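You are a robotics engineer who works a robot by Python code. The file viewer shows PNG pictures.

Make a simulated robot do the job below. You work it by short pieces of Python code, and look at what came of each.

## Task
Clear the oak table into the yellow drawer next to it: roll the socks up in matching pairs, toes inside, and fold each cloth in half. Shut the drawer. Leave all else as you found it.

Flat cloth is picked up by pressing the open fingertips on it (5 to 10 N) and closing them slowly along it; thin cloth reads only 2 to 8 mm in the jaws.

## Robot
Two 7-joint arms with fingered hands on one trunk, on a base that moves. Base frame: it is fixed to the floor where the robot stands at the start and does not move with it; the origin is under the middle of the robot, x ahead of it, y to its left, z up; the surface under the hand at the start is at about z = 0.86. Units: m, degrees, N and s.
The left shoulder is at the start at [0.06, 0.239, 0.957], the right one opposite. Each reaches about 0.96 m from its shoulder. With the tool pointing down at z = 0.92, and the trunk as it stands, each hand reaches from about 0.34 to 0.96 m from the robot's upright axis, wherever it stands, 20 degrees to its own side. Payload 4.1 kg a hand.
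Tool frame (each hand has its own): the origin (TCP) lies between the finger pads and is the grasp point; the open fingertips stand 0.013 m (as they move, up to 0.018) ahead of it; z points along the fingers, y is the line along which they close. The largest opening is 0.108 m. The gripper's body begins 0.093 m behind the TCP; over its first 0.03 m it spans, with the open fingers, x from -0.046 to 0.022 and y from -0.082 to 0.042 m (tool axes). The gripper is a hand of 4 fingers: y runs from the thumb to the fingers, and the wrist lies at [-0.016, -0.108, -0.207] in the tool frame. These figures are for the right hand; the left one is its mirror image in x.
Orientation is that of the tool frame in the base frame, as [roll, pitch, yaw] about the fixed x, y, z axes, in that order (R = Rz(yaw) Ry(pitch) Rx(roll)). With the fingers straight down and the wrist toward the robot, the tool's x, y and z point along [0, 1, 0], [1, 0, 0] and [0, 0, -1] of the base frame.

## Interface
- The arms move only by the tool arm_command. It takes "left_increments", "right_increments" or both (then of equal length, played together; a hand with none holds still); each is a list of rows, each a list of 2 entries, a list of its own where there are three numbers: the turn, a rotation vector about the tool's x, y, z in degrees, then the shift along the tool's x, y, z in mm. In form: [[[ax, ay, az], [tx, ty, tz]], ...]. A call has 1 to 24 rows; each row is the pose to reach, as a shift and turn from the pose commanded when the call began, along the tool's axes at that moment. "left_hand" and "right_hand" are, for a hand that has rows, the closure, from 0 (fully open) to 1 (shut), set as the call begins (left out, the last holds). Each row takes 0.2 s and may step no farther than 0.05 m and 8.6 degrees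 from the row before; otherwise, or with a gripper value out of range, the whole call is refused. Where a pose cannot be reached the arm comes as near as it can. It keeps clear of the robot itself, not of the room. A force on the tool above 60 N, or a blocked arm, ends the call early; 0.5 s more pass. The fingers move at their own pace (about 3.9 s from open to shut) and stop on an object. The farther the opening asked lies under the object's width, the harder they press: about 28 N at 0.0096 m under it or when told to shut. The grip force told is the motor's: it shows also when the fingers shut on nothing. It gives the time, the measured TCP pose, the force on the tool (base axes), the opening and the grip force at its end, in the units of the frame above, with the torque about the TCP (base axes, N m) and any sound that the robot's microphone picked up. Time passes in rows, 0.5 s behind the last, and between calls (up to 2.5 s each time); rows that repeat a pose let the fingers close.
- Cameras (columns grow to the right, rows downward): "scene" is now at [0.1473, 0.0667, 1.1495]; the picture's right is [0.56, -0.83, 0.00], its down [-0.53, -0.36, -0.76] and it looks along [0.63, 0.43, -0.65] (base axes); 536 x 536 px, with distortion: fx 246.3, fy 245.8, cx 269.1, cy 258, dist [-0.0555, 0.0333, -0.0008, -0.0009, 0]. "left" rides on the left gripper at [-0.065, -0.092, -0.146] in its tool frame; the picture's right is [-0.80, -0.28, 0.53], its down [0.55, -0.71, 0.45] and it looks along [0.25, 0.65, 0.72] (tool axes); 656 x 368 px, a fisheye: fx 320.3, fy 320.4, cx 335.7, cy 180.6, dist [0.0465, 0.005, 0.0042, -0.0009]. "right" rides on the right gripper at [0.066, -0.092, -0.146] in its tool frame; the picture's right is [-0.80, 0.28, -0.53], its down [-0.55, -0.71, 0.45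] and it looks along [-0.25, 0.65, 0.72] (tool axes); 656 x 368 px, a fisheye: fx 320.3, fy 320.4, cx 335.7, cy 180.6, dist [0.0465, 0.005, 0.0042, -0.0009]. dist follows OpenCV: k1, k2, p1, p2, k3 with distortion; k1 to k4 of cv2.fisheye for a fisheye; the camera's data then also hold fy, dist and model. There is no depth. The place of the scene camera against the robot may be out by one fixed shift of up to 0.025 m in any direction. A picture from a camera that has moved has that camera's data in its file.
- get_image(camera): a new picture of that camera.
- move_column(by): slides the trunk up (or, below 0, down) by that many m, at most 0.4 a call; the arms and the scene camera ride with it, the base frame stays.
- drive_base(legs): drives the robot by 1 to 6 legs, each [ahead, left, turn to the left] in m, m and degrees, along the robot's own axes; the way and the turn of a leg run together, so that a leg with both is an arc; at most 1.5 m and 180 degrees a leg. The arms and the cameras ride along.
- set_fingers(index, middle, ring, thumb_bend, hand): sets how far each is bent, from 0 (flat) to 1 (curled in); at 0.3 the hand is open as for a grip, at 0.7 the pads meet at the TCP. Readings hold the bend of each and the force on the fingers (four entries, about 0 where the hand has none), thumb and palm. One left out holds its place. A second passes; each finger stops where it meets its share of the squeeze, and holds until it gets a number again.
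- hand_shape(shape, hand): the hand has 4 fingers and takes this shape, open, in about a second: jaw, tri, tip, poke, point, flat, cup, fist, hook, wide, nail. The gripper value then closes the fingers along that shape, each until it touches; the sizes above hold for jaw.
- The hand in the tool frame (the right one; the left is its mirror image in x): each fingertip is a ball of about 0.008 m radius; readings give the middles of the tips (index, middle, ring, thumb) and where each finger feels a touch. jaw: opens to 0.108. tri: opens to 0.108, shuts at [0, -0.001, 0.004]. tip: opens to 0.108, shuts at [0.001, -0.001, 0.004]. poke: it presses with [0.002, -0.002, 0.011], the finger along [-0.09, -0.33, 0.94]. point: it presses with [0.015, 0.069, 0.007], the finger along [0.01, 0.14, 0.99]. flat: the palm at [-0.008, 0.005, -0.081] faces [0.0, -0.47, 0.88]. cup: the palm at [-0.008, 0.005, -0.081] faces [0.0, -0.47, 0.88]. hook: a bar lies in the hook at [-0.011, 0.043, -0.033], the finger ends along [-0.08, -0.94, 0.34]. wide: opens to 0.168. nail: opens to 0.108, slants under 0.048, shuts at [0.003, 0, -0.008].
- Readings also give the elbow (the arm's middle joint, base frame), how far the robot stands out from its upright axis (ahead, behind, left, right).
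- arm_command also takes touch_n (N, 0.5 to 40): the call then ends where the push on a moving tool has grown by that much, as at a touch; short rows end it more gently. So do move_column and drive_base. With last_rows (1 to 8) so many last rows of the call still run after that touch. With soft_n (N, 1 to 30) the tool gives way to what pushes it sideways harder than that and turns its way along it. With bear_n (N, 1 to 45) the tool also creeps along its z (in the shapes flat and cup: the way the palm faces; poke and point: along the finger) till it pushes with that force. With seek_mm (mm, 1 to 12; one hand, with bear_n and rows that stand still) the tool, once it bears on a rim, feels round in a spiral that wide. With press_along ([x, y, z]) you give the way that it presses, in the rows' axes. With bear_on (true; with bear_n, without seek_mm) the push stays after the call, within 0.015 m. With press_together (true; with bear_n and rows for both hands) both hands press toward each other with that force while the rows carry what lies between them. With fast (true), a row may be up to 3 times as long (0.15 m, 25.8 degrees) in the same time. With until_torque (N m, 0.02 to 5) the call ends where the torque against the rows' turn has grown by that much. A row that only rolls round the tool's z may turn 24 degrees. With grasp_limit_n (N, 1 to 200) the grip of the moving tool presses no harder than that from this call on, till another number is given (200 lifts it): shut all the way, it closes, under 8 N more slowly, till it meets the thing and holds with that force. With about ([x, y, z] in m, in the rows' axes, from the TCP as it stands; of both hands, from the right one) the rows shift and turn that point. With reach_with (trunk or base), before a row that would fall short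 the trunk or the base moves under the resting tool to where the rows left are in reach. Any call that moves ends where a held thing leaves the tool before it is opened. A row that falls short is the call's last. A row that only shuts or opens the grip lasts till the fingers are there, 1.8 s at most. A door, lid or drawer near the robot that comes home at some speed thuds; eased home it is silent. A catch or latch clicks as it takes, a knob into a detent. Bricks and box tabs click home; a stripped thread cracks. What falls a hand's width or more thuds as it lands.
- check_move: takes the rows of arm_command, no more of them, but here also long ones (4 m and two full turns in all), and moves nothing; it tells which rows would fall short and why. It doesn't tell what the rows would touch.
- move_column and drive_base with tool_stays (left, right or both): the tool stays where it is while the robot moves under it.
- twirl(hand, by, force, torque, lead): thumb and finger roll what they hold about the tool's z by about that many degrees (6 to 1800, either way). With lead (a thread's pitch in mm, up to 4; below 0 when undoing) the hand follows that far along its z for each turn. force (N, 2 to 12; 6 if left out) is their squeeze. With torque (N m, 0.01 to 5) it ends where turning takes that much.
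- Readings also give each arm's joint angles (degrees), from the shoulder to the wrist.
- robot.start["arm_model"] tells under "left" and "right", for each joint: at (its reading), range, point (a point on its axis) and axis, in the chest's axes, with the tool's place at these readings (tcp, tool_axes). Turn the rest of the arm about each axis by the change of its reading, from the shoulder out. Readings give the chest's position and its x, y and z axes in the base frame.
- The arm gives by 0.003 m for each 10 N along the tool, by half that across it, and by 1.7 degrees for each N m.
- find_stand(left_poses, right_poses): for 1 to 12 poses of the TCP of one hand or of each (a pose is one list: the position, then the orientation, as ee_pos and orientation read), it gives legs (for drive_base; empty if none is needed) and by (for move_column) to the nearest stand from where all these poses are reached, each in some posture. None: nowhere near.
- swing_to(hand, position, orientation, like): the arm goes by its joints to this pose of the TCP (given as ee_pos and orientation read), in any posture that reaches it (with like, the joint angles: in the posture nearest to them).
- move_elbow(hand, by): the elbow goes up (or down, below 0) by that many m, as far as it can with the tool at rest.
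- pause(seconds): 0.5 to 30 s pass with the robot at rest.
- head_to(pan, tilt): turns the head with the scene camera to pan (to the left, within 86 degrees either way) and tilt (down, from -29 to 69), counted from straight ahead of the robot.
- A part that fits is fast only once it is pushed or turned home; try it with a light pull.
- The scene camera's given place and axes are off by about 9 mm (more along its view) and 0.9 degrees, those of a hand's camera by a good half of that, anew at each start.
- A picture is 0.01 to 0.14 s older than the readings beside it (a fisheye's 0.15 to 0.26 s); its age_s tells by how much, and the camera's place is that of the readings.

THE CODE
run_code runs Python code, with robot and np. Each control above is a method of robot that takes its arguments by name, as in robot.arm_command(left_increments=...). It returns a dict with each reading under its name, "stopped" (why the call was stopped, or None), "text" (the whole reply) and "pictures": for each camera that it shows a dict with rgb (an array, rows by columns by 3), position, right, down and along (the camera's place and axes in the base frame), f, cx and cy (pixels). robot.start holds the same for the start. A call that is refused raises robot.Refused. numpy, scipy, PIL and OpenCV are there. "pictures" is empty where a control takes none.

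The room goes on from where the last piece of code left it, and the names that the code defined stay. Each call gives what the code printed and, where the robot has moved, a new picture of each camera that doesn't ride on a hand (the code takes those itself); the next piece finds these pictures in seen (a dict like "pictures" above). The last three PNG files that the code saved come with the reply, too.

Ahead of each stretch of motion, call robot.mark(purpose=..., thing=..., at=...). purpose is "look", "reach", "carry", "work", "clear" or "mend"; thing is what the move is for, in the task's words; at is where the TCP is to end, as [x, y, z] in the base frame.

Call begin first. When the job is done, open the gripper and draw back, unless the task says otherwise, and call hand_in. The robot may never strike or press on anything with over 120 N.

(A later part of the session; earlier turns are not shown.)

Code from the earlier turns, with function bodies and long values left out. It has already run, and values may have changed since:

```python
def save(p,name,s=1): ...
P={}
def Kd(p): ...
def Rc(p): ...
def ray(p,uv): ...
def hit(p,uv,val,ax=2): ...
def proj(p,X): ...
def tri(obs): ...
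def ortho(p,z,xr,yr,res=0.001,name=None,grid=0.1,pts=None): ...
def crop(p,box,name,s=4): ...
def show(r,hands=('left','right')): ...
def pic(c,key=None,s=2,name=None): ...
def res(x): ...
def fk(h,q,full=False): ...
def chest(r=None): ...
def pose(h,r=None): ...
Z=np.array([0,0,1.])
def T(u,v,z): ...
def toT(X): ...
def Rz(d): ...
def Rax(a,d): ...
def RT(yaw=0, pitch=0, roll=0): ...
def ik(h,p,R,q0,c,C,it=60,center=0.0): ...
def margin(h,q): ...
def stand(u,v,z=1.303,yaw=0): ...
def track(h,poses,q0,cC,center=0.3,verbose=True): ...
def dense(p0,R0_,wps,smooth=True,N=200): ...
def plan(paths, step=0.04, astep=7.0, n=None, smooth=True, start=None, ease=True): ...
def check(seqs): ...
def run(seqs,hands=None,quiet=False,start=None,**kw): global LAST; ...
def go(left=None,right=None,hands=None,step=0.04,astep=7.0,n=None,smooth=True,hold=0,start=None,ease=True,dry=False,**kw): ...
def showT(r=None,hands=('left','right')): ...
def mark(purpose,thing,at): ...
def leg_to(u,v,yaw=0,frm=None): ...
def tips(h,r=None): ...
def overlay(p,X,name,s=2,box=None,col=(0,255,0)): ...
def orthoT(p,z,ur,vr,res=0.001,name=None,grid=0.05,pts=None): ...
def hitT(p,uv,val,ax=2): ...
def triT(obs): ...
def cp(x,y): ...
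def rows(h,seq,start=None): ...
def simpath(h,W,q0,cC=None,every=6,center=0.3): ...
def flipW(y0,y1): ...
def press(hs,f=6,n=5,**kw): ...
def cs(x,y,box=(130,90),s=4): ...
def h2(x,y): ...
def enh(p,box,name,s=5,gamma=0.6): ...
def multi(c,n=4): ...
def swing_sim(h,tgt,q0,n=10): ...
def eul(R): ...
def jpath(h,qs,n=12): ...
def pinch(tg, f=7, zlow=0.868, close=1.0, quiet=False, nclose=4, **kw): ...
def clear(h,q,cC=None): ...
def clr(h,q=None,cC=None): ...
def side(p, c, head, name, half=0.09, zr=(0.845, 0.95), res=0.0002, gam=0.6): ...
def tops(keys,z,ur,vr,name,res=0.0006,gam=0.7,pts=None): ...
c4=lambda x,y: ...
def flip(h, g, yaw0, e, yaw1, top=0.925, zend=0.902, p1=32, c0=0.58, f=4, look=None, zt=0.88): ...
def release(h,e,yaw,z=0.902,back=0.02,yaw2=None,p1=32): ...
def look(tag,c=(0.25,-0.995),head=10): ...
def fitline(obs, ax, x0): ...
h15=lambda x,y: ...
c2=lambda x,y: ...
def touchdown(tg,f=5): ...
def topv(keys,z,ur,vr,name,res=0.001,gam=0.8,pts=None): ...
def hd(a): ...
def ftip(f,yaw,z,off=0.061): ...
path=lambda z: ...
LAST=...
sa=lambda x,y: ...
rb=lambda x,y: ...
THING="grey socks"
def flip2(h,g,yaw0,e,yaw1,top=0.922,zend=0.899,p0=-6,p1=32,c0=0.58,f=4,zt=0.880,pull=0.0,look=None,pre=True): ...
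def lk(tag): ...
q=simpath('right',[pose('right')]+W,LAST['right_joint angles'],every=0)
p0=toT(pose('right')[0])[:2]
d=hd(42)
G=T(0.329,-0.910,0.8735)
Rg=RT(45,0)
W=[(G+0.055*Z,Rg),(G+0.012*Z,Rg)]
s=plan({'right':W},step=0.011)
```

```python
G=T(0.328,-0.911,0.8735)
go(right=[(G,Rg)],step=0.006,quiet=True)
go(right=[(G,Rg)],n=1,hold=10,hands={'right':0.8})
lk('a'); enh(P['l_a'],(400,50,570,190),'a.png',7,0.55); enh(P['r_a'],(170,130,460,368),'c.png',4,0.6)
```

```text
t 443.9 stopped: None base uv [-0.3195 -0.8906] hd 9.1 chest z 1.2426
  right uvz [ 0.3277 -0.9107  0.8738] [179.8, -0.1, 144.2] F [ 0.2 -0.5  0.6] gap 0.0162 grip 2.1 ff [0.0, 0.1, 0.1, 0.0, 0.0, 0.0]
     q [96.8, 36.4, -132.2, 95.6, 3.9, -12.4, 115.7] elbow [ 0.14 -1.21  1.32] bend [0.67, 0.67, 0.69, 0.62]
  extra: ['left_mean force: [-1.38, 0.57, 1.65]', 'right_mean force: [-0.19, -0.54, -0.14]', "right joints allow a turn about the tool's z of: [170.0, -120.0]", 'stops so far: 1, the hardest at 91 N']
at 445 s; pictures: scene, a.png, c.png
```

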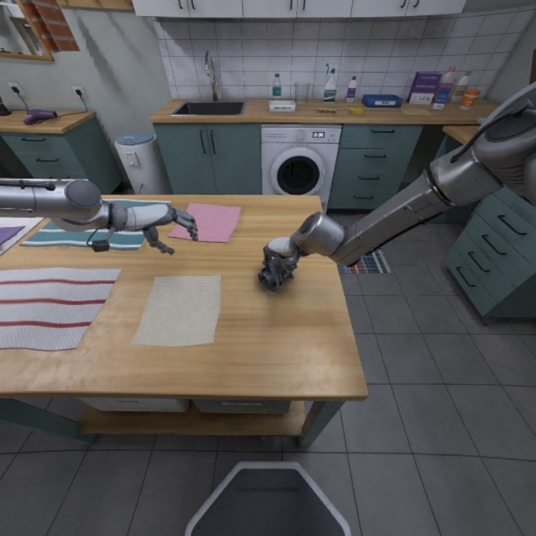

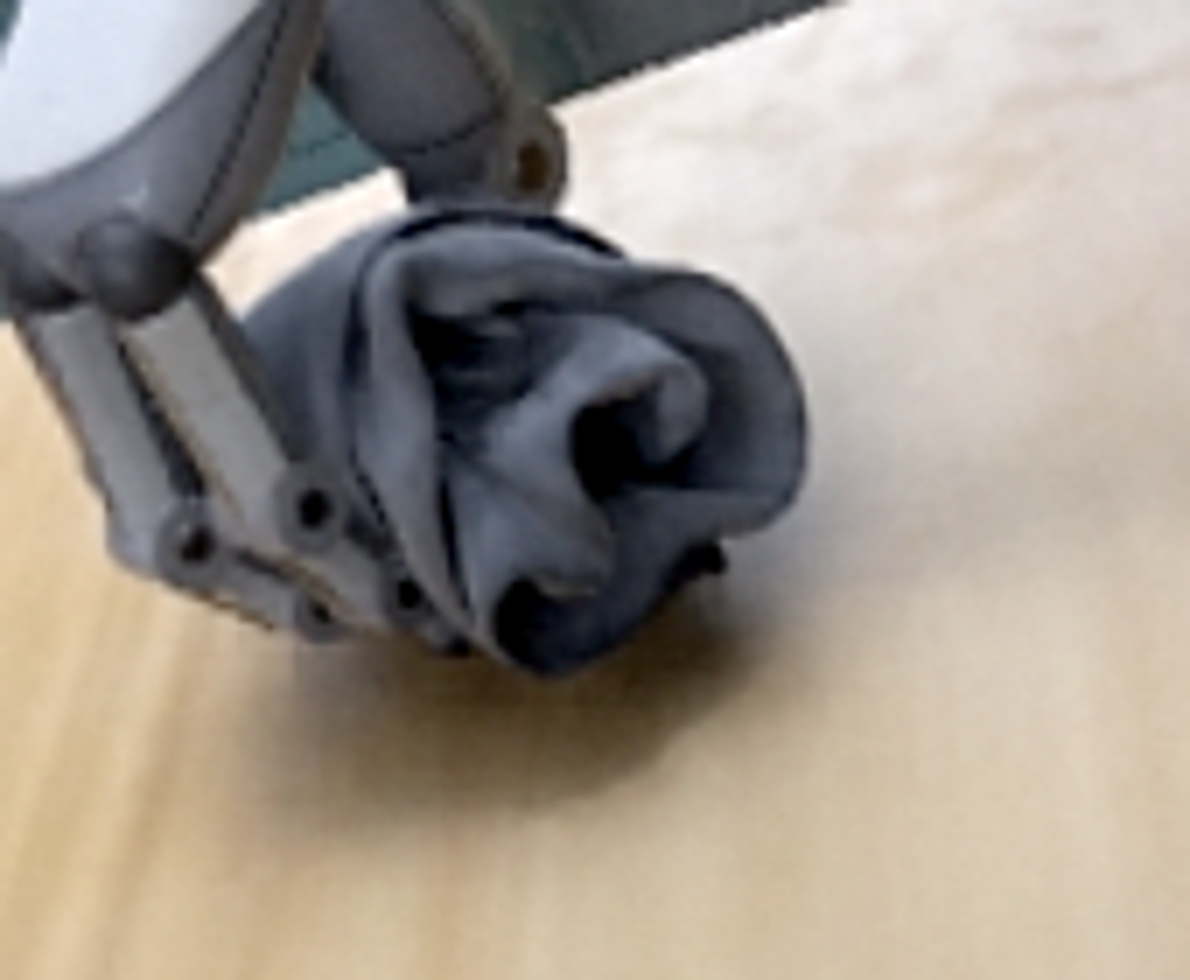

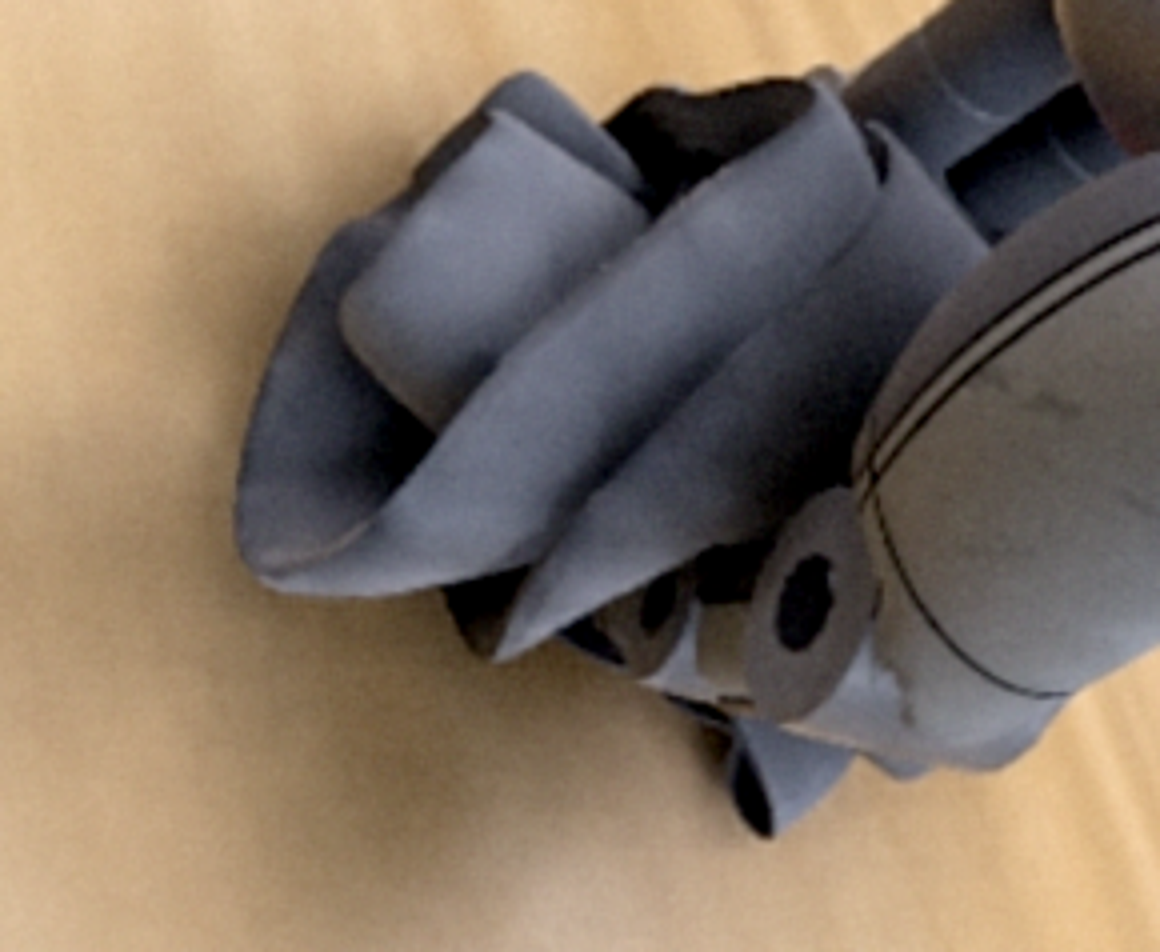

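```python
print(hitT(seen['scene'],[[270,462]],-0.03,ax=0))
print({k:LAST[k] for k in LAST if 'stand' in k or 'out' in k})
S1=(-0.56,0.16); b0=np.array([-0.3195,-0.8906]); off=b0-np.array(S1)
def at0(u,v,z): return T(u+off[0],v+off[1],z)
WR=[(T(0.325,-0.91,0.90),RT(44,0)),(T(0.26,-0.885,0.97),RT(25,-8)),(at0(-0.09,0.195,0.99),RT(0,-18))]
WL=[(T(0.32,-0.655,0.992),RT(-59,18)),(T(0.26,-0.63,0.995),RT(-62,10)),(at0(-0.05,0.46,1.0),RT(-68,0))]
s=plan({'right':WR,'left':WL},step=0.02); print(len(s['right'])); t=check(s)
qR=simpath('right',[pose('right')]+WR,LAST['right_joint angles']); print(clr('right',qR))
qL=simpath('left',[pose('left')]+WL,LAST['left_joint angles']); print(clr('left',qL))
cC=stand(*S1,z=1.242)
WD=[(T(-0.09,0.195,0.99),RT(0,-18)),(T(-0.11,0.195,0.8),RT(0,-22)),(T(-0.115,0.195,0.63),RT(0,-22))]
q=simpath('right',WD,qR,cC); print(clr('right',q,cC))
```

```text
[[-0.03   -0.8945 -0.2841]]
{"right joints allow a turn about the tool's z of": [170.0, -120.0], 'stands out': [0.71, 0.29, 0.63, 0.4]}
13
check: every row is in reach
left fingertips at the last pose, as now bent (base frame): [[0.787, -0.567, 0.996], [0.804, -0.557, 0.995], [0.819, -0.549, 1.0], [0.762, -0.501, 0.997]]
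right fingertips at the last pose, as now bent (base frame): [[0.789, -0.79, 0.981], [0.791, -0.809, 0.982], [0.791, -0.826, 0.987], [0.761, -0.804, 0.993]]
   [ 0.33 -0.91  0.87] [ 57.  39. -72. 103.  45. -52.  36.] e0.000 m41 el [ 0.08 -1.29  1.1 ]
   [ 0.2  -0.87  0.99] [ 84.  38. -86. 125.  59. -80.  98.] e0.000 m19 el [ 0.14 -1.24  1.26]
   [ 0.15 -0.86  0.99] [ 92.  35. -91. 129.  67. -80. 117.] e0.000 m15 el [ 0.15 -1.2   1.3 ]
right worst err 0.000 min margin 15
elbow [ 0.15 -1.2   1.3 ] fore [ 0.06 -0.9   1.2 ] cap [ 0.02 -0.92  1.19] j7 [ 0.11 -0.87  1.22] cam [ 0.11 -0.79  1.16]
   [ 0.33 -0.66  0.99] [ 41.  68. -43. 111.  92. -37. -19.] e0.000 m33 el [-0.05 -0.33  1.16]
   [ 0.19 -0.59  1.  ] [ 35.  83. -36. 128.  98. -54. -21.] e0.000 m16 el [-0.12 -0.29  1.23]
left worst err 0.000 min margin 16
elbow [-0.12 -0.29  1.23] fore [ 0.12 -0.52  1.22] cap [ 0.08 -0.55  1.23] j7 [ 0.17 -0.48  1.21] cam [ 0.1  -0.53  1.15]
   [-0.09  0.2   0.99] [ 94.  35. -93. 129.  68. -78. 117.] e0.000 m15 el [-0.1  -0.15  1.31]
   [-0.11  0.2   0.77] [ 63.  25. -97. 112.  42. -79. 109.] e0.000 m32 el [-0.13 -0.15  1.09]
   [-0.12  0.2   0.63] [ 42.  17. -90.  90.  26. -73.  95.] e0.000 m40 el [-0.22 -0.13  0.97]
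right worst err 0.000 min margin 15
elbow [-0.22 -0.13  0.97] fore [-0.2   0.17  0.85] cap [-0.24  0.17  0.83] j7 [-0.14  0.18  0.86] cam [-0.15  0.26  0.8 ]
at 445 s; pictures: scene
```

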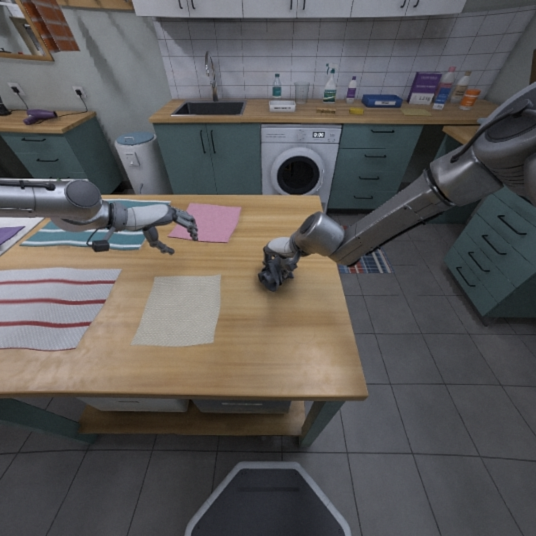

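```python
BOX={'panel':([-0.24,0.083,0.584],[-0.22,0.607,0.822]),'wallR':([-0.22,0.095,0.6],[0.15,0.11,0.743]),'wallL':([-0.22,0.575,0.6],[0.15,0.59,0.743]),
     'white':([0.052,0.01,0.825],[0.7,0.66,0.857]),'oak':([0,-1.1,0.82],[0.79,0.005,0.859]),'cabR':([0.067,0.01,0.0],[0.6,0.095,0.83]),'cabL':([0.067,0.59,0.0],[0.6,0.66,0.83])}
def spheres(h,q,cC,hand=True):
    pos,R_,pts,axs=fk(h,q,True); a=axs[4]; x=pts[4]+a*((pts[5]-pts[4])@a); d=(x-pts[5]); d/=np.linalg.norm(d); m=1 if h=='right' else -1
    S=[('upper',pts[2]+(pts[3]-pts[2])*t,0.06) for t in (0.3,0.6,1.0)]+[('fore',pts[4]+(x-pts[4])*t,0.047) for t in (0,0.25,0.5,0.75,1.0)]+[('cap',x+0.03*d,0.042),('j7',pts[5],0.048)]
    H=[('cam',[0.066,-0.092,-0.146],0.026),('wrist',[-0.016,-0.09,-0.18],0.04),('palm',[-0.013,-0.05,-0.14],0.04),('palm',[-0.013,0.0,-0.115],0.036),('knuck',[0.005,0.035,-0.095],0.02),('knuck',[-0.033,0.035,-0.095],0.02),('thumb',[0.0,-0.055,-0.095],0.025),('thumb',[0.0,-0.045,-0.05],0.014),('fing',[0.009,0.055,-0.05],0.012),('fing',[-0.036,0.055,-0.05],0.012)]
    if hand: S+=[(n,pos+R_@(np.array(p)*[m,1,1]),r) for n,p,r in H]
    return [(n,toT(cC[0]+cC[1]@p),r) for n,p,r in S]
def room(h,q,cC,k=3):
    out=[]
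    for n,p,r in spheres(h,q,cC):
        for b,(lo,hi) in BOX.items():
            d=np.linalg.norm(np.maximum(np.maximum(np.array(lo)-p,p-np.array(hi)),0))-r; out.append((round(float(d),3),n,b))
    out.sort(); seen_=set(); o=[]
    for x in out:
        if x[1:] not in seen_: seen_.add(x[1:]); o.append(x)
    return o[:k]
def armarm(qL,qR,cC):
    return min((round(float(np.linalg.norm(p-p2)-r-r2),3),n,n2) for n,p,r in spheres('left',qL,cC) for n2,p2,r2 in spheres('right',qR,cC))
def swivel(h,p,R,q,cC,up=1,steps=40,mmin=6):
    # walk the null space to raise (or lower) the elbow until a joint limit margin
    q=np.array(q,float); best=q.copy()
    for i in range(steps):
        pos,Rt,pts,axs=fk(h,q,True); J=np.vstack([np.cross(axs,pos-pts).T,0.3*axs.T]); n=np.linalg.svd(J)[2][-1]
        z0=pts[3][2]; z1=fk(h,q+n*1.0,True)[2][3][2]
        if abs(z1-z0)<3e-4: break
        q2,e=ik(h,p,R,q+n*4*np.sign((z1-z0)*up),*cC,it=8)
        if e>2e-3 or margin(h,q2)<mmin: break
        q=q2
    return q
def now_room(k=3):
    for h in ('left','right'): print(h,room(h,LAST[h+'_joint angles'],chest(),k))
    print('arm-arm',armarm(LAST['left_joint angles'],LAST['right_joint angles'],chest()))
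now_room()
qR0=LAST['right_joint angles']
for S in [(-0.53,0.43,1.242),(-0.53,0.43,1.32),(-0.5,0.43,1.36),(-0.53,0.3,1.32)]:
    cC=stand(*S)
    for (u,pit) in [(-0.115,-15),(-0.115,-22),(-0.10,-22)]:
        p,R=T(u,0.195,0.628),RT(0,pit); q,e=ik('right',p,R,qR0,*cC,it=120,center=0.3); qh=swivel('right',p,R,q,cC)
        print(S,u,pit,'e%.3f'%e,np.round(q),room('right',q,cC,2),'| high',np.round(qh),room('right',qh,cC,2))
```

```text
left [(0.152, 'thumb', 'oak'), (0.188, 'fing', 'oak'), (0.206, 'palm', 'oak')]
right [(0.053, 'thumb', 'oak'), (0.055, 'fing', 'oak'), (0.092, 'knuck', 'oak')]
arm-arm (0.177, 'fing', 'knuck')
(-0.53, 0.43, 1.242) -0.115 -15 e0.000 [ 11.  46. -64. 108.   8. -63.  71.] [(-0.036, 'fore', 'panel'), (-0.033, 'cap', 'panel')] | high [  65.   44. -140.  106.   -1.  -47.  142.] [(-0.03, 'cap', 'panel'), (-0.022, 'fore', 'panel')]
(-0.53, 0.43, 1.242) -0.115 -22 e0.000 [ 17.  47. -68. 107.  19. -65.  71.] [(-0.027, 'cap', 'panel'), (-0.015, 'fore', 'panel')] | high [  68.   43. -140.  105.    8.  -39.  137.] [(-0.013, 'cap', 'panel'), (0.001, 'fore', 'panel')]
(-0.53, 0.43, 1.242) -0.1 -22 e0.000 [ 19.  47. -68. 106.  21. -64.  70.] [(-0.023, 'cap', 'panel'), (-0.003, 'fore', 'panel')] | high [  68.   43. -140.  103.    9.  -37.  136.] [(-0.002, 'cap', 'panel'), (0.013, 'fore', 'panel')]
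(-0.53, 0.43, 1.32) -0.115 -15 e0.000 [  8.  38. -62.  92.   4. -53.  68.] [(-0.036, 'fore', 'panel'), (-0.034, 'cap', 'panel')] | high [  57.   37. -140.   90.   -4.  -41.  147.] [(-0.026, 'cap', 'panel'), (-0.017, 'fore', 'panel')]
(-0.53, 0.43, 1.32) -0.115 -22 e0.000 [ 13.  39. -65.  92.  16. -56.  65.] [(-0.026, 'cap', 'panel'), (-0.013, 'fore', 'panel')] | high [  59.   37. -139.   89.    5.  -34.  140.] [(-0.01, 'cap', 'panel'), (0.003, 'fore', 'panel')]
(-0.53, 0.43, 1.32) -0.1 -22 e0.000 [ 15.  38. -65.  90.  17. -56.  64.] [(-0.02, 'cap', 'panel'), (-0.0, 'fore', 'panel')] | high [  60.   36. -139.   87.    7.  -32.  139.] [(0.001, 'cap', 'panel'), (0.015, 'fore', 'panel')]
(-0.5, 0.43, 1.36) -0.115 -15 e0.000 [  4.  35. -61.  86.  -1. -48.  68.] [(-0.036, 'fore', 'panel'), (-0.034, 'cap', 'panel')] | high [  51.   34. -139.   84.   -8.  -41.  149.] [(-0.024, 'cap', 'panel'), (-0.015, 'fore', 'panel')]
(-0.5, 0.43, 1.36) -0.115 -22 e0.000 [  9.  35. -64.  86.  11. -52.  64.] [(-0.026, 'cap', 'panel'), (-0.013, 'fore', 'panel')] | high [  54.   34. -141.   84.    0.  -33.  145.] [(-0.004, 'cap', 'panel'), (0.007, 'fore', 'panel')]
(-0.5, 0.43, 1.36) -0.1 -22 e0.000 [ 10.  35. -64.  84.  12. -52.  64.] [(-0.02, 'cap', 'panel'), (0.0, 'fore', 'panel')] | high [  55.   33. -141.   82.    2.  -31.  144.] [(0.008, 'cap', 'panel'), (0.02, 'fore', 'panel')]
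(-0.53, 0.3, 1.32) -0.115 -15 e0.000 [ 10.  23. -64.  88.  -2. -63.  70.] [(-0.036, 'fore', 'panel'), (-0.033, 'cap', 'panel')] | high [  62.   21. -141.   90.   11.  -48.  147.] [(-0.026, 'cap', 'panel'), (-0.017, 'fore', 'panel')]
(-0.53, 0.3, 1.32) -0.115 -22 e0.000 [ 16.  25. -68.  87.  10. -65.  70.] [(-0.027, 'cap', 'panel'), (-0.015, 'fore', 'panel')] | high [  63.   21. -139.   89.   19.  -40.  140.] [(-0.009, 'cap', 'panel'), (0.003, 'fore', 'panel')]
(-0.53, 0.3, 1.32) -0.1 -22 e0.000 [ 18.  24. -68.  85.  12. -65.  70.] [(-0.023, 'cap', 'panel'), (-0.003, 'fore', 'panel')] | high [  64.   21. -140.   87.   21.  -38.  140.] [(0.002, 'cap', 'panel'), (0.016, 'fore', 'panel')]
at 445 s; pictures: none, as the robot has not moved
```

```python
for S in [(-0.56,0.16,1.242),(-0.56,0.0,1.242),(-0.56,0.3,1.242)]:
    cC=stand(*S)
    for (u,yaw,pit,rol) in [(-0.11,90,-15,0),(-0.115,90,-15,10),(-0.115,90,-15,-10),(-0.11,75,-20,0),(-0.11,105,-15,0),(-0.10,45,-25,0)]:
        p,R=T(u,0.195,0.63),RT(yaw,pit,rol); q,e=ik('right',p,R,qR0,*cC,it=120,center=0.3); qh=swivel('right',p,R,q,cC)
        print(S[:2],u,yaw,pit,rol,'e%.3f'%e,np.round(q).astype(int).tolist(),room('right',q,cC,2),'| hi',room('right',qh,cC,2))
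```

```text
(-0.56, 0.16) -0.11 90 -15 0 e0.000 [36, 19, -77, 89, 45, -58, -15] [(0.014, 'cap', 'panel'), (0.018, 'cam', 'panel')] | hi [(0.018, 'cam', 'panel'), (0.031, 'thumb', 'wallR')]
(-0.56, 0.16) -0.115 90 -15 10 e0.000 [40, 18, -76, 84, 59, -59, -16] [(0.031, 'thumb', 'wallR'), (0.038, 'palm', 'wallR')] | hi [(0.031, 'thumb', 'wallR'), (0.032, 'cap', 'panel')]
(-0.56, 0.16) -0.115 90 -15 -10 e0.000 [31, 19, -76, 93, 30, -58, -14] [(-0.013, 'cap', 'panel'), (-0.011, 'cam', 'panel')] | hi [(-0.011, 'cam', 'panel'), (0.023, 'cam', 'wallR')]
(-0.56, 0.16) -0.11 75 -20 0 e0.000 [37, 17, -79, 88, 38, -62, 5] [(0.002, 'cap', 'panel'), (0.011, 'cam', 'panel')] | hi [(0.011, 'cam', 'panel'), (0.035, 'cap', 'panel')]
(-0.56, 0.16) -0.11 105 -15 0 e0.000 [39, 18, -77, 87, 54, -59, -31] [(0.029, 'cam', 'wallR'), (0.031, 'cap', 'panel')] | hi [(0.029, 'cam', 'wallR'), (0.029, 'cap', 'panel')]
(-0.56, 0.16) -0.1 45 -25 0 e0.000 [40, 15, -81, 85, 34, -67, 38] [(0.0, 'cap', 'panel'), (0.021, 'fore', 'panel')] | hi [(0.026, 'cap', 'panel'), (0.032, 'cam', 'panel')]
(-0.56, 0.0) -0.11 90 -15 0 e0.000 [50, -3, -89, 65, 54, -48, -6] [(0.008, 'cap', 'panel'), (0.018, 'cam', 'panel')] | hi [(0.007, 'cap', 'panel'), (0.018, 'cam', 'panel')]
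(-0.56, 0.0) -0.115 90 -15 10 e0.000 [54, -5, -89, 58, 72, -48, -13] [(0.031, 'thumb', 'wallR'), (0.038, 'palm', 'wallR')] | hi [(0.031, 'thumb', 'wallR'), (0.038, 'palm', 'wallR')]
(-0.56, 0.0) -0.115 90 -15 -10 e0.000 [45, -2, -90, 71, 36, -51, -1] [(-0.022, 'cap', 'panel'), (-0.014, 'fore', 'panel')] | hi [(-0.011, 'cam', 'panel'), (0.016, 'cap', 'panel')]
(-0.56, 0.0) -0.11 75 -20 0 e0.000 [52, -5, -93, 63, 49, -52, 15] [(-0.002, 'cap', 'panel'), (0.011, 'cam', 'panel')] | hi [(0.0, 'cap', 'panel'), (0.011, 'cam', 'panel')]
(-0.56, 0.0) -0.11 105 -15 0 e0.000 [53, -4, -90, 62, 65, -49, -26] [(0.027, 'cap', 'panel'), (0.029, 'cam', 'wallR')] | hi [(0.029, 'cam', 'wallR'), (0.032, 'cap', 'panel')]
(-0.56, 0.0) -0.1 45 -25 0 e0.000 [55, -8, -96, 58, 49, -56, 47] [(-0.002, 'cap', 'panel'), (0.02, 'fore', 'panel')] | hi [(0.002, 'cap', 'panel'), (0.024, 'fore', 'panel')]
(-0.56, 0.3) -0.11 90 -15 0 e0.000 [31, 35, -72, 99, 50, -56, -24] [(0.018, 'cam', 'panel'), (0.022, 'cap', 'panel')] | hi [(0.018, 'cam', 'panel'), (0.025, 'cap', 'panel')]
(-0.56, 0.3) -0.115 90 -15 10 e0.000 [47, 35, -88, 71, -87, 43, 129] [(0.022, 'cap', 'white'), (0.026, 'cap', 'oak')] | hi [(0.031, 'thumb', 'wallR'), (0.038, 'palm', 'wallR')]
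(-0.56, 0.3) -0.115 90 -15 -10 e0.000 [25, 36, -72, 103, 35, -53, -23] [(-0.011, 'cam', 'panel'), (-0.008, 'cap', 'panel')] | hi [(-0.011, 'cam', 'panel'), (0.023, 'cam', 'wallR')]
(-0.56, 0.3) -0.11 75 -20 0 e0.000 [31, 34, -74, 99, 41, -59, -4] [(0.007, 'cap', 'panel'), (0.011, 'cam', 'panel')] | hi [(0.011, 'cam', 'panel'), (0.034, 'cap', 'panel')]
(-0.56, 0.3) -0.11 105 -15 0 e0.000 [42, 35, -78, 76, -100, 48, 116] [(0.029, 'cam', 'wallR'), (0.03, 'cap', 'white')] | hi [(0.029, 'cam', 'wallR'), (0.032, 'thumb', 'wallR')]
(-0.56, 0.3) -0.1 45 -25 0 e0.000 [33, 32, -76, 97, 34, -64, 30] [(0.003, 'cap', 'panel'), (0.02, 'fore', 'panel')] | hi [(0.026, 'cap', 'panel'), (0.032, 'cam', 'panel')]
at 445 s; pictures: none, as the robot has not moved
```

```python
S1=(-0.56,0.06); off=b0-np.array(S1)
WR=[(T(0.326,-0.909,0.90),RT(46,0)),(T(0.25,-0.85,0.975),RT(68,-7,5)),(at0(-0.11,0.195,0.99),RT(95,-13,10))]
WL=[(T(0.32,-0.645,0.992),RT(-59,18)),(T(0.25,-0.57,0.995),RT(-66,10)),(at0(-0.08,0.47,1.0),RT(-75,0))]
s=plan({'right':WR,'left':WL},step=0.02); print(len(s['right'])); t=check(s)
qR=simpath('right',[pose('right')]+WR,LAST['right_joint angles'],every=0); qL=simpath('left',[pose('left')]+WL,LAST['left_joint angles'],every=0); print(armarm(qL,qR,chest()))
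if 'every row' in t:
    mark("carry",THING,T(-0.115,0.195,0.63)); run(s); now_room(1)
    lk('a'); save(P['l_a'],'l.png',2); enh(P['r_a'],(170,130,460,368),'c.png',4,0.6)
```

```text
16
check: every row is in reach
left fingertips at the last pose, as now bent (base frame): [[0.736, -0.464, 0.996], [0.754, -0.456, 0.995], [0.77, -0.45, 1.0], [0.719, -0.396, 0.997]]
right fingertips at the last pose, as now bent (base frame): [[0.732, -0.695, 0.983], [0.751, -0.692, 0.981], [0.769, -0.692, 0.983], [0.749, -0.723, 0.991]]
right worst err 0.000 min margin 33
left worst err 0.000 min margin 26
(0.131, 'fing', 'knuck')
t 448.5 stopped: None base uv [-0.3195 -0.8906] hd 9.1 chest z 1.2424
  right uvz [ 0.1307 -0.7552  0.9895] [-166.6, -9.7, -168.6] F [-1.7 -0.3  0.1] gap 0.0147 grip 0.4 ff [0.0, 0.1, 0.0, 0.0, 0.0, 0.0]
     q [121.5, 18.1, -131.4, 98.7, 1.4, 24.3, 113.0] elbow [ 0.1  -1.05  1.44] bend [0.66, 0.67, 0.7, 0.62]
  left uvz [ 0.1603 -0.481   0.9998] [179.8, -0.3, 24.2] F [0.2 0.6 0.6] gap 0.0537 grip 0.0 ff [0.0, 0.0, 0.0, 0.1, 0.1, 0.0]
     q [77.6, 100.6, -90.6, 118.6, 131.6, -45.9, -62.0] elbow [-0.16 -0.29  1.36] bend [0.5, 0.5, 0.5, 0.5]
  extra: ["left joints allow a turn about the tool's z of: [160.0, -30.0]", "right joints allow a turn about the tool's z of: [30.0, -100.0]", 'stops so far: 1, the hardest at 91 N']
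left [(0.179, 'thumb', 'oak')]
right [(0.15, 'fing', 'oak')]
arm-arm (0.13, 'fing', 'knuck')
at 449 s; pictures: scene, l.png, c.png
```

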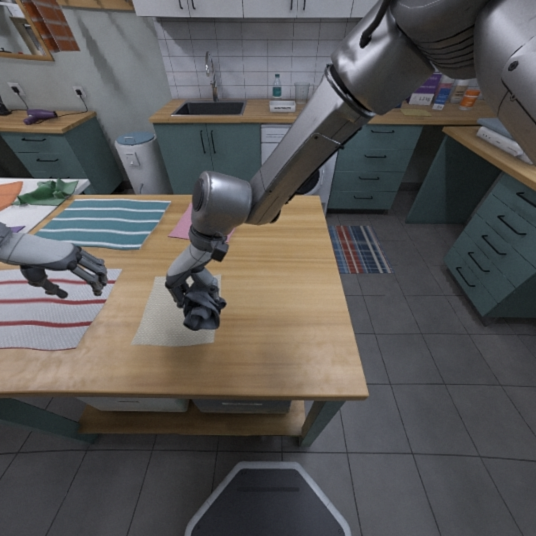

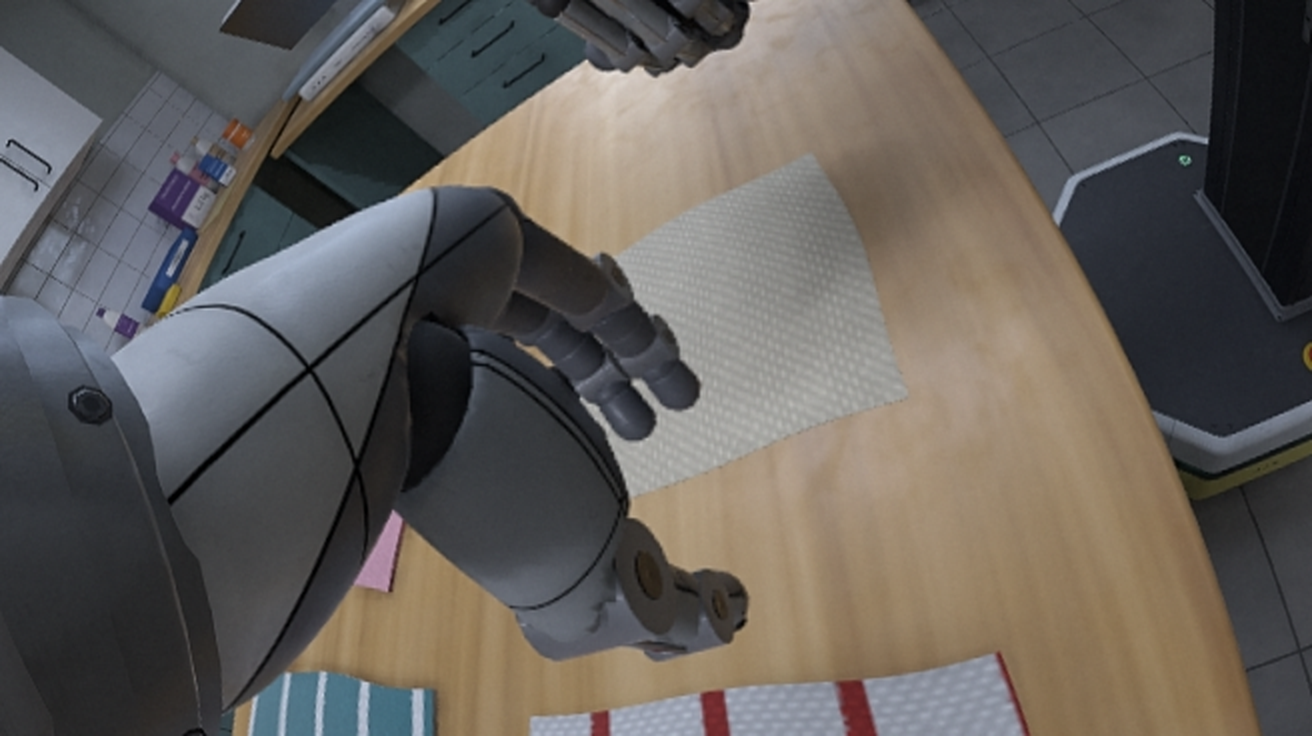

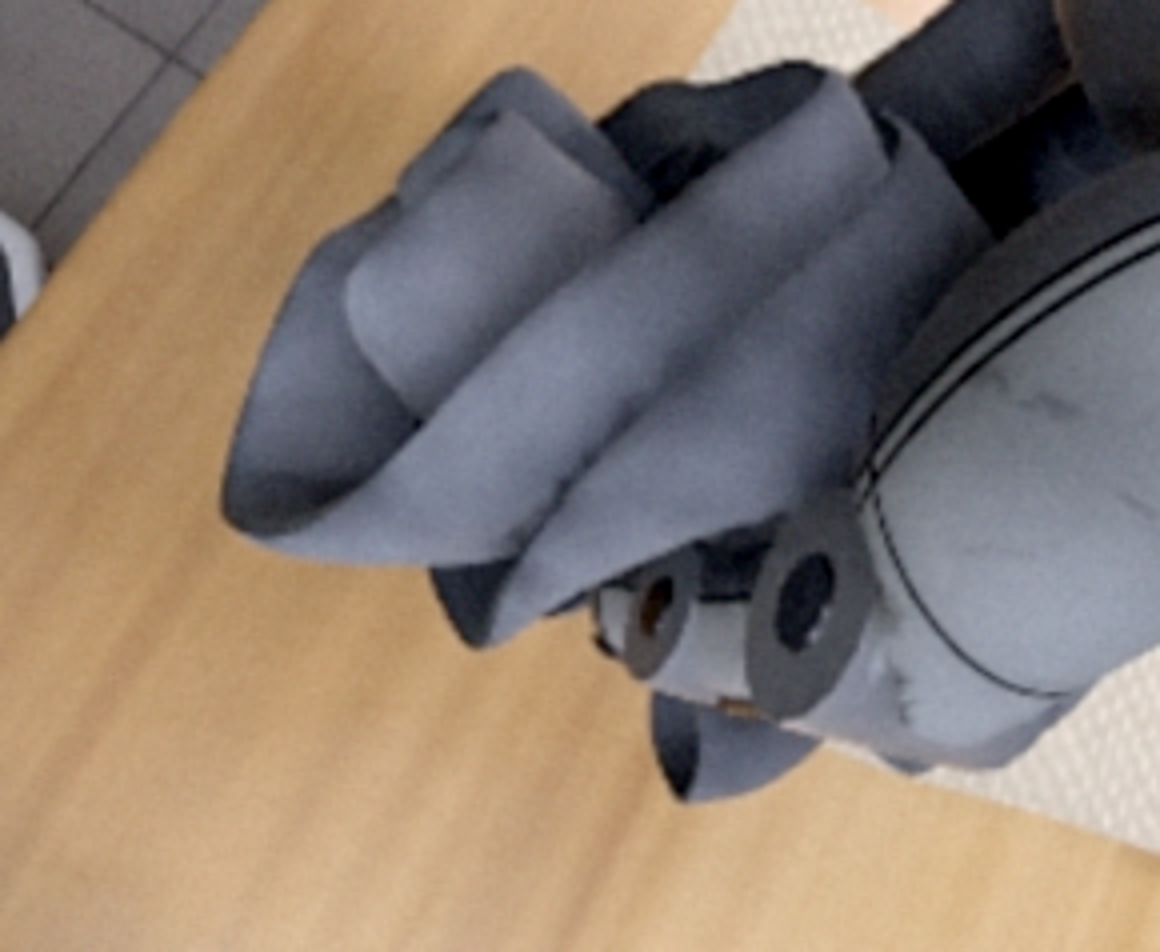

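```python
leg=leg_to(*S1); print(leg)
LAST=robot.drive_base(legs=[leg]); showT(); now_room(2)
P['s']=multi('scene',3); P['l']=multi('left',3); P['r']=multi('right',3)
save(P['s'],'s.png',2); save(P['l'],'l.png',2); save(P['r'],'r.png',2)
```

```text
[-0.2397, 0.9508, -0.1]
t 475.2 stopped: None base uv [-0.5502  0.0659] hd 8.3 chest z 1.2424
  left uvz [-0.0669  0.4658  1.    ] [179.8, -0.2, 23.5] F [-1.6  1.2  1.9] gap 0.0537 grip 0.1 ff [0.0, 0.1, 0.0, 0.0, 0.0, 0.1]
     q [77.7, 100.6, -90.6, 118.6, 131.6, -46.0, -62.0] elbow [-0.38  0.66  1.36] bend [0.5, 0.5, 0.5, 0.5]
  right uvz [-0.0998  0.1918  0.9896] [-166.6, -9.7, -169.3] F [-0.9 -1.4 -1.6] gap 0.0147 grip 0.7 ff [0.1, 0.1, 0.1, 0.0, 0.0, 0.0]
     q [121.5, 18.1, -131.4, 98.7, 1.4, 24.2, 113.1] elbow [-0.13 -0.1   1.44] bend [0.66, 0.67, 0.7, 0.62]
  extra: ['stops so far: 1, the hardest at 91 N']
left [(0.197, 'fing', 'white'), (0.222, 'thumb', 'white')]
right [(0.188, 'fing', 'white'), (0.218, 'knuck', 'white')]
arm-arm (0.13, 'fing', 'knuck')
at 475 s; pictures: scene, s.png, l.png, r.png
```

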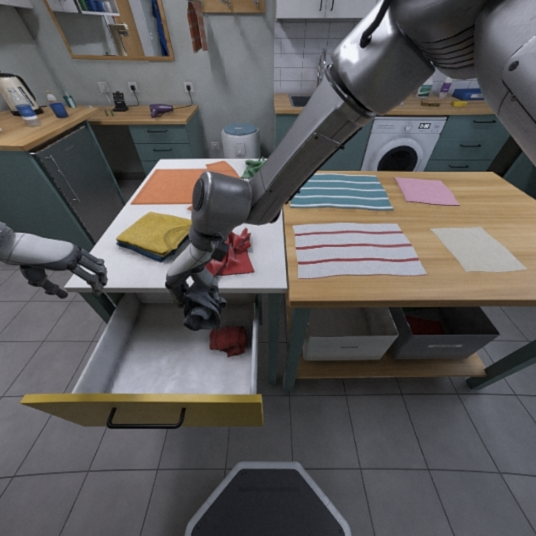

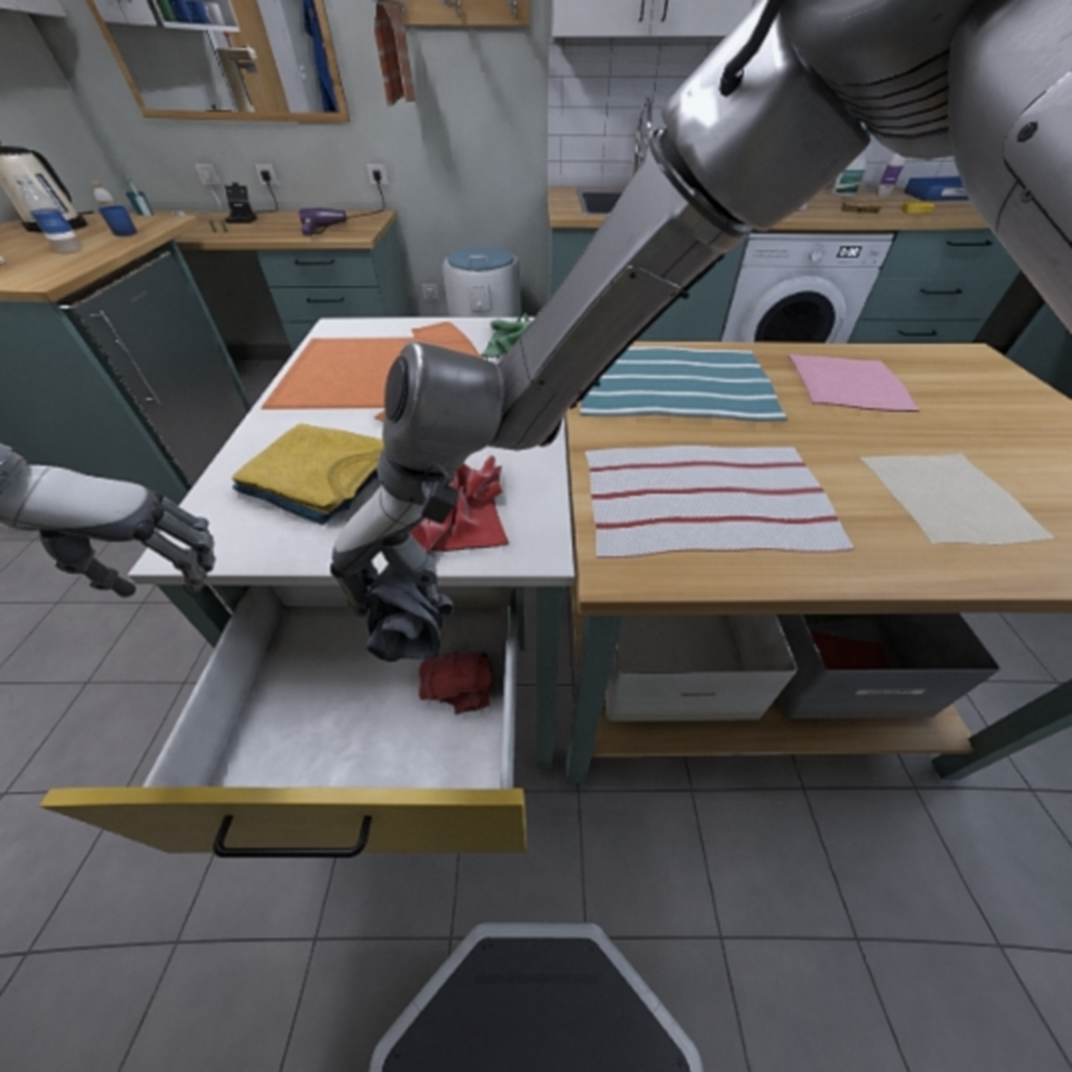

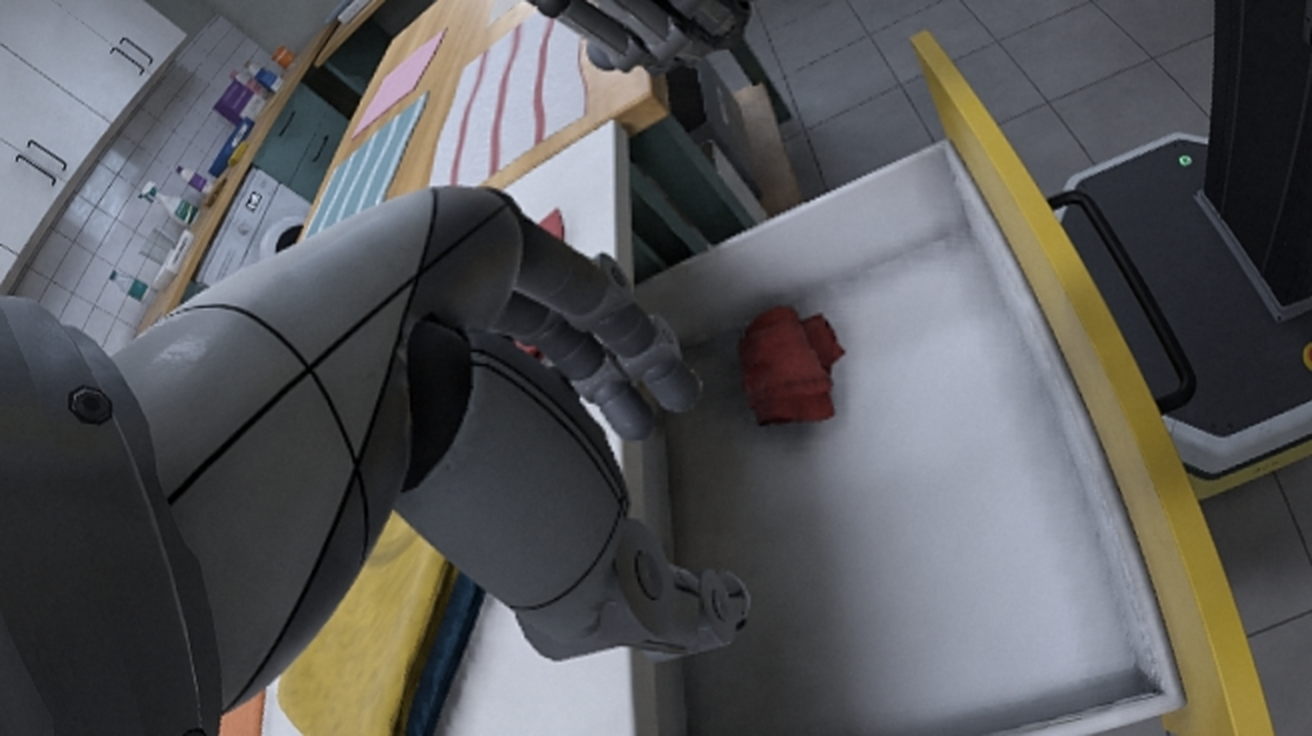

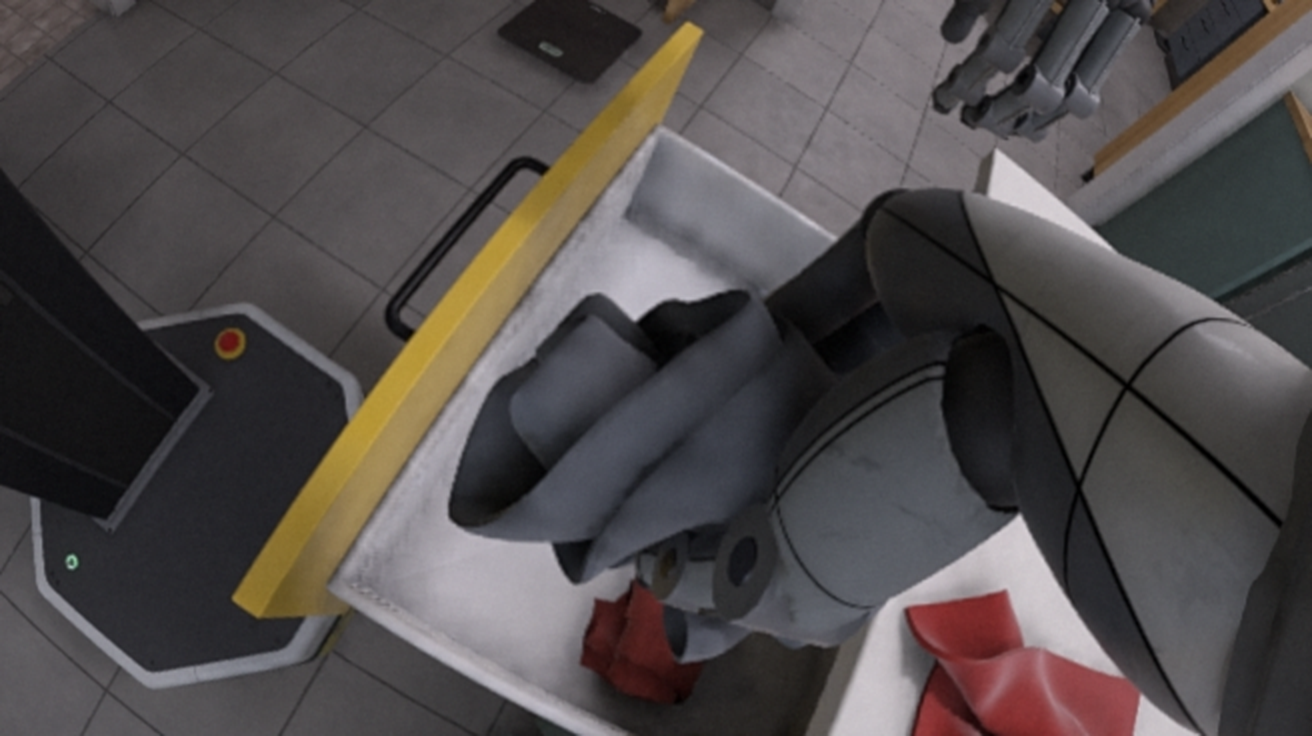

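```python
topv(['s','l','r'],0.743,(-0.30,0.12),(0.04,0.64),'a.png',res=0.0012)
topv(['s','l','r'],0.615,(-0.30,0.18),(0.04,0.64),'b.png',res=0.0012)
print(triT([(P['l'],(945/2,143/2)),(P['r'],(328/2,587/2))]), triT([(P['l'],(1183/2,703/2)),(P['r'],(661/2,126/2))]), triT([(P['l'],(929/2,31/2)),(P['r'],(233/2,599/2)),(P['s'],(523/2,806/2))]))
```

```text
(array([-0.2155,  0.1003,  0.728 ]), [0.0004, 0.0004]) (array([-0.211 ,  0.5659,  0.7382]), [0.005, 0.005]) (array([-0.2393,  0.0766,  0.8255]), [0.0022, 0.0042, 0.0043])
at 475 s; pictures: a.png, b.png
```

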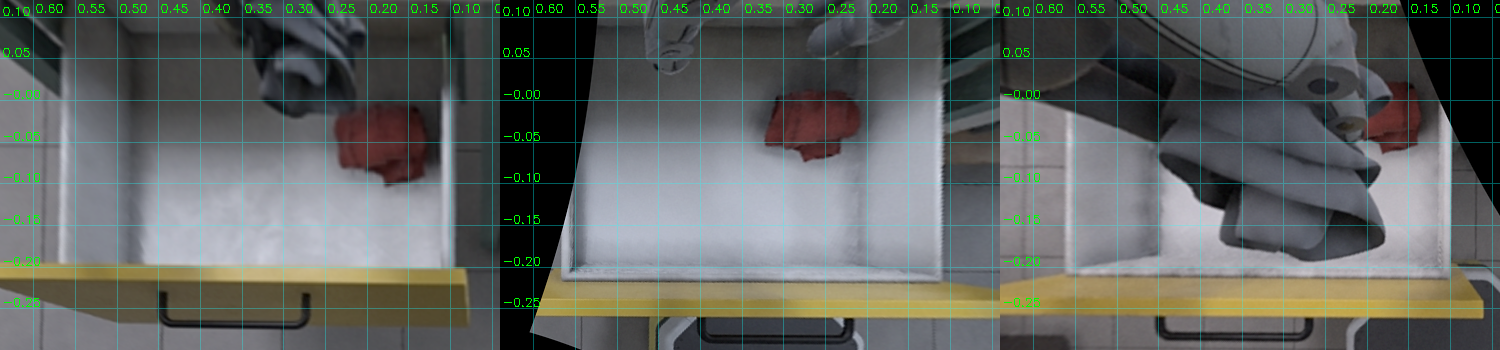

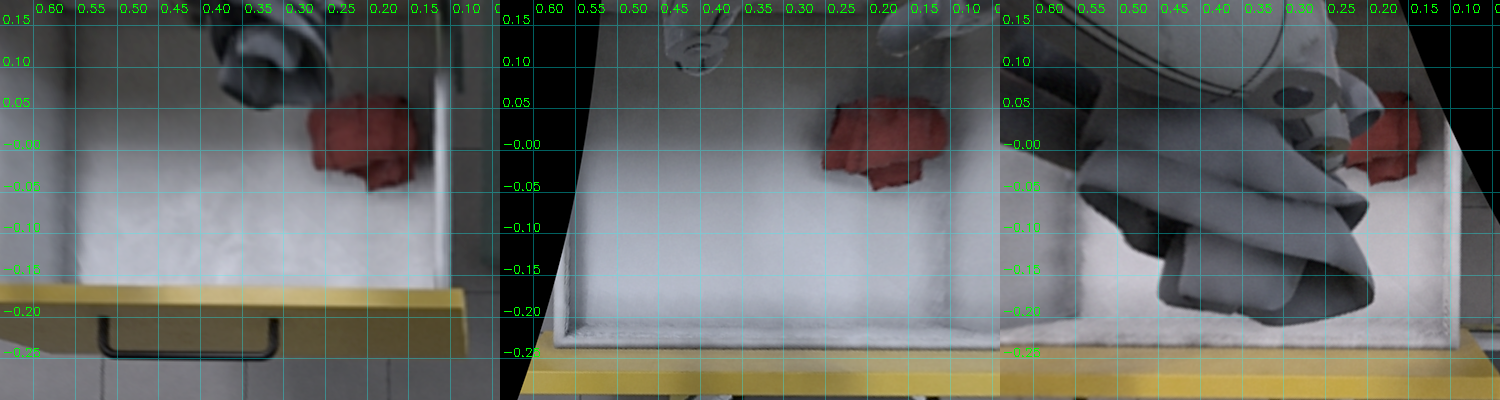

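```python
BOX['wallL']=([-0.22,0.558,0.6],[0.15,0.571,0.743]); BOX['wallR']=([-0.22,0.097,0.6],[0.15,0.11,0.743]); BOX['front']=([-0.22,0.1,0.6],[-0.205,0.57,0.743]); BOX['panel']=([-0.242,0.076,0.584],[-0.22,0.605,0.825])
Rd=RT(95,-14,9)
W=[(T(-0.11,0.188,0.85),Rd),(T(-0.112,0.186,0.72),Rd)]
s=plan({'right':W+[(T(-0.112,0.184,0.634),Rd)]},step=0.025)
if 'every row' in check(s):
    mark("carry",THING,T(-0.112,0.184,0.634)); go(right=W,step=0.025); now_room(3)
    q,e=ik('right',T(-0.112,0.184,0.634),Rd,LAST['right_joint angles'],*chest()); print(np.round(q),room('right',q,chest(),4))
    lk('a'); save(P['l_a'],'l.png',2); save(P['r_a'],'r.png',2)
```

```text
check: every row is in reach
right fingertips at the last pose, as now bent (base frame): [[0.346, 0.194, 0.629], [0.364, 0.198, 0.626], [0.382, 0.199, 0.628], [0.363, 0.166, 0.636]]
t 478.0 stopped: None base uv [-0.5501  0.0658] hd 8.3 chest z 1.2424
  right uvz [-0.1127  0.1861  0.7196] [-165.7, -8.7, -168.4] F [-1.4 -1.7 -0.7] gap 0.0147 grip 0.8 ff [0.1, 0.1, 0.1, 0.0, 0.0, 0.0]
     q [91.0, 2.8, -139.1, 78.8, -0.1, 11.8, 101.9] elbow [-0.1  -0.07  1.21] bend [0.66, 0.67, 0.7, 0.62]
  extra: ["right joints allow a turn about the tool's z of: [40.0, -60.0]", 'stops so far: 1, the hardest at 91 N']
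left [(0.197, 'fing', 'white'), (0.223, 'thumb', 'white'), (0.234, 'knuck', 'white')]
right [(0.035, 'cap', 'oak'), (0.044, 'thumb', 'wallR'), (0.057, 'fore', 'oak')]
arm-arm (0.236, 'fing', 'j7')
[  77.   -1. -140.   61.   -8.   17.  104.] [(0.015, 'cap', 'oak'), (0.02, 'thumb', 'wallR'), (0.024, 'fore', 'oak'), (0.031, 'palm', 'wallR')]
at 478 s; pictures: scene, l.png, r.png
```

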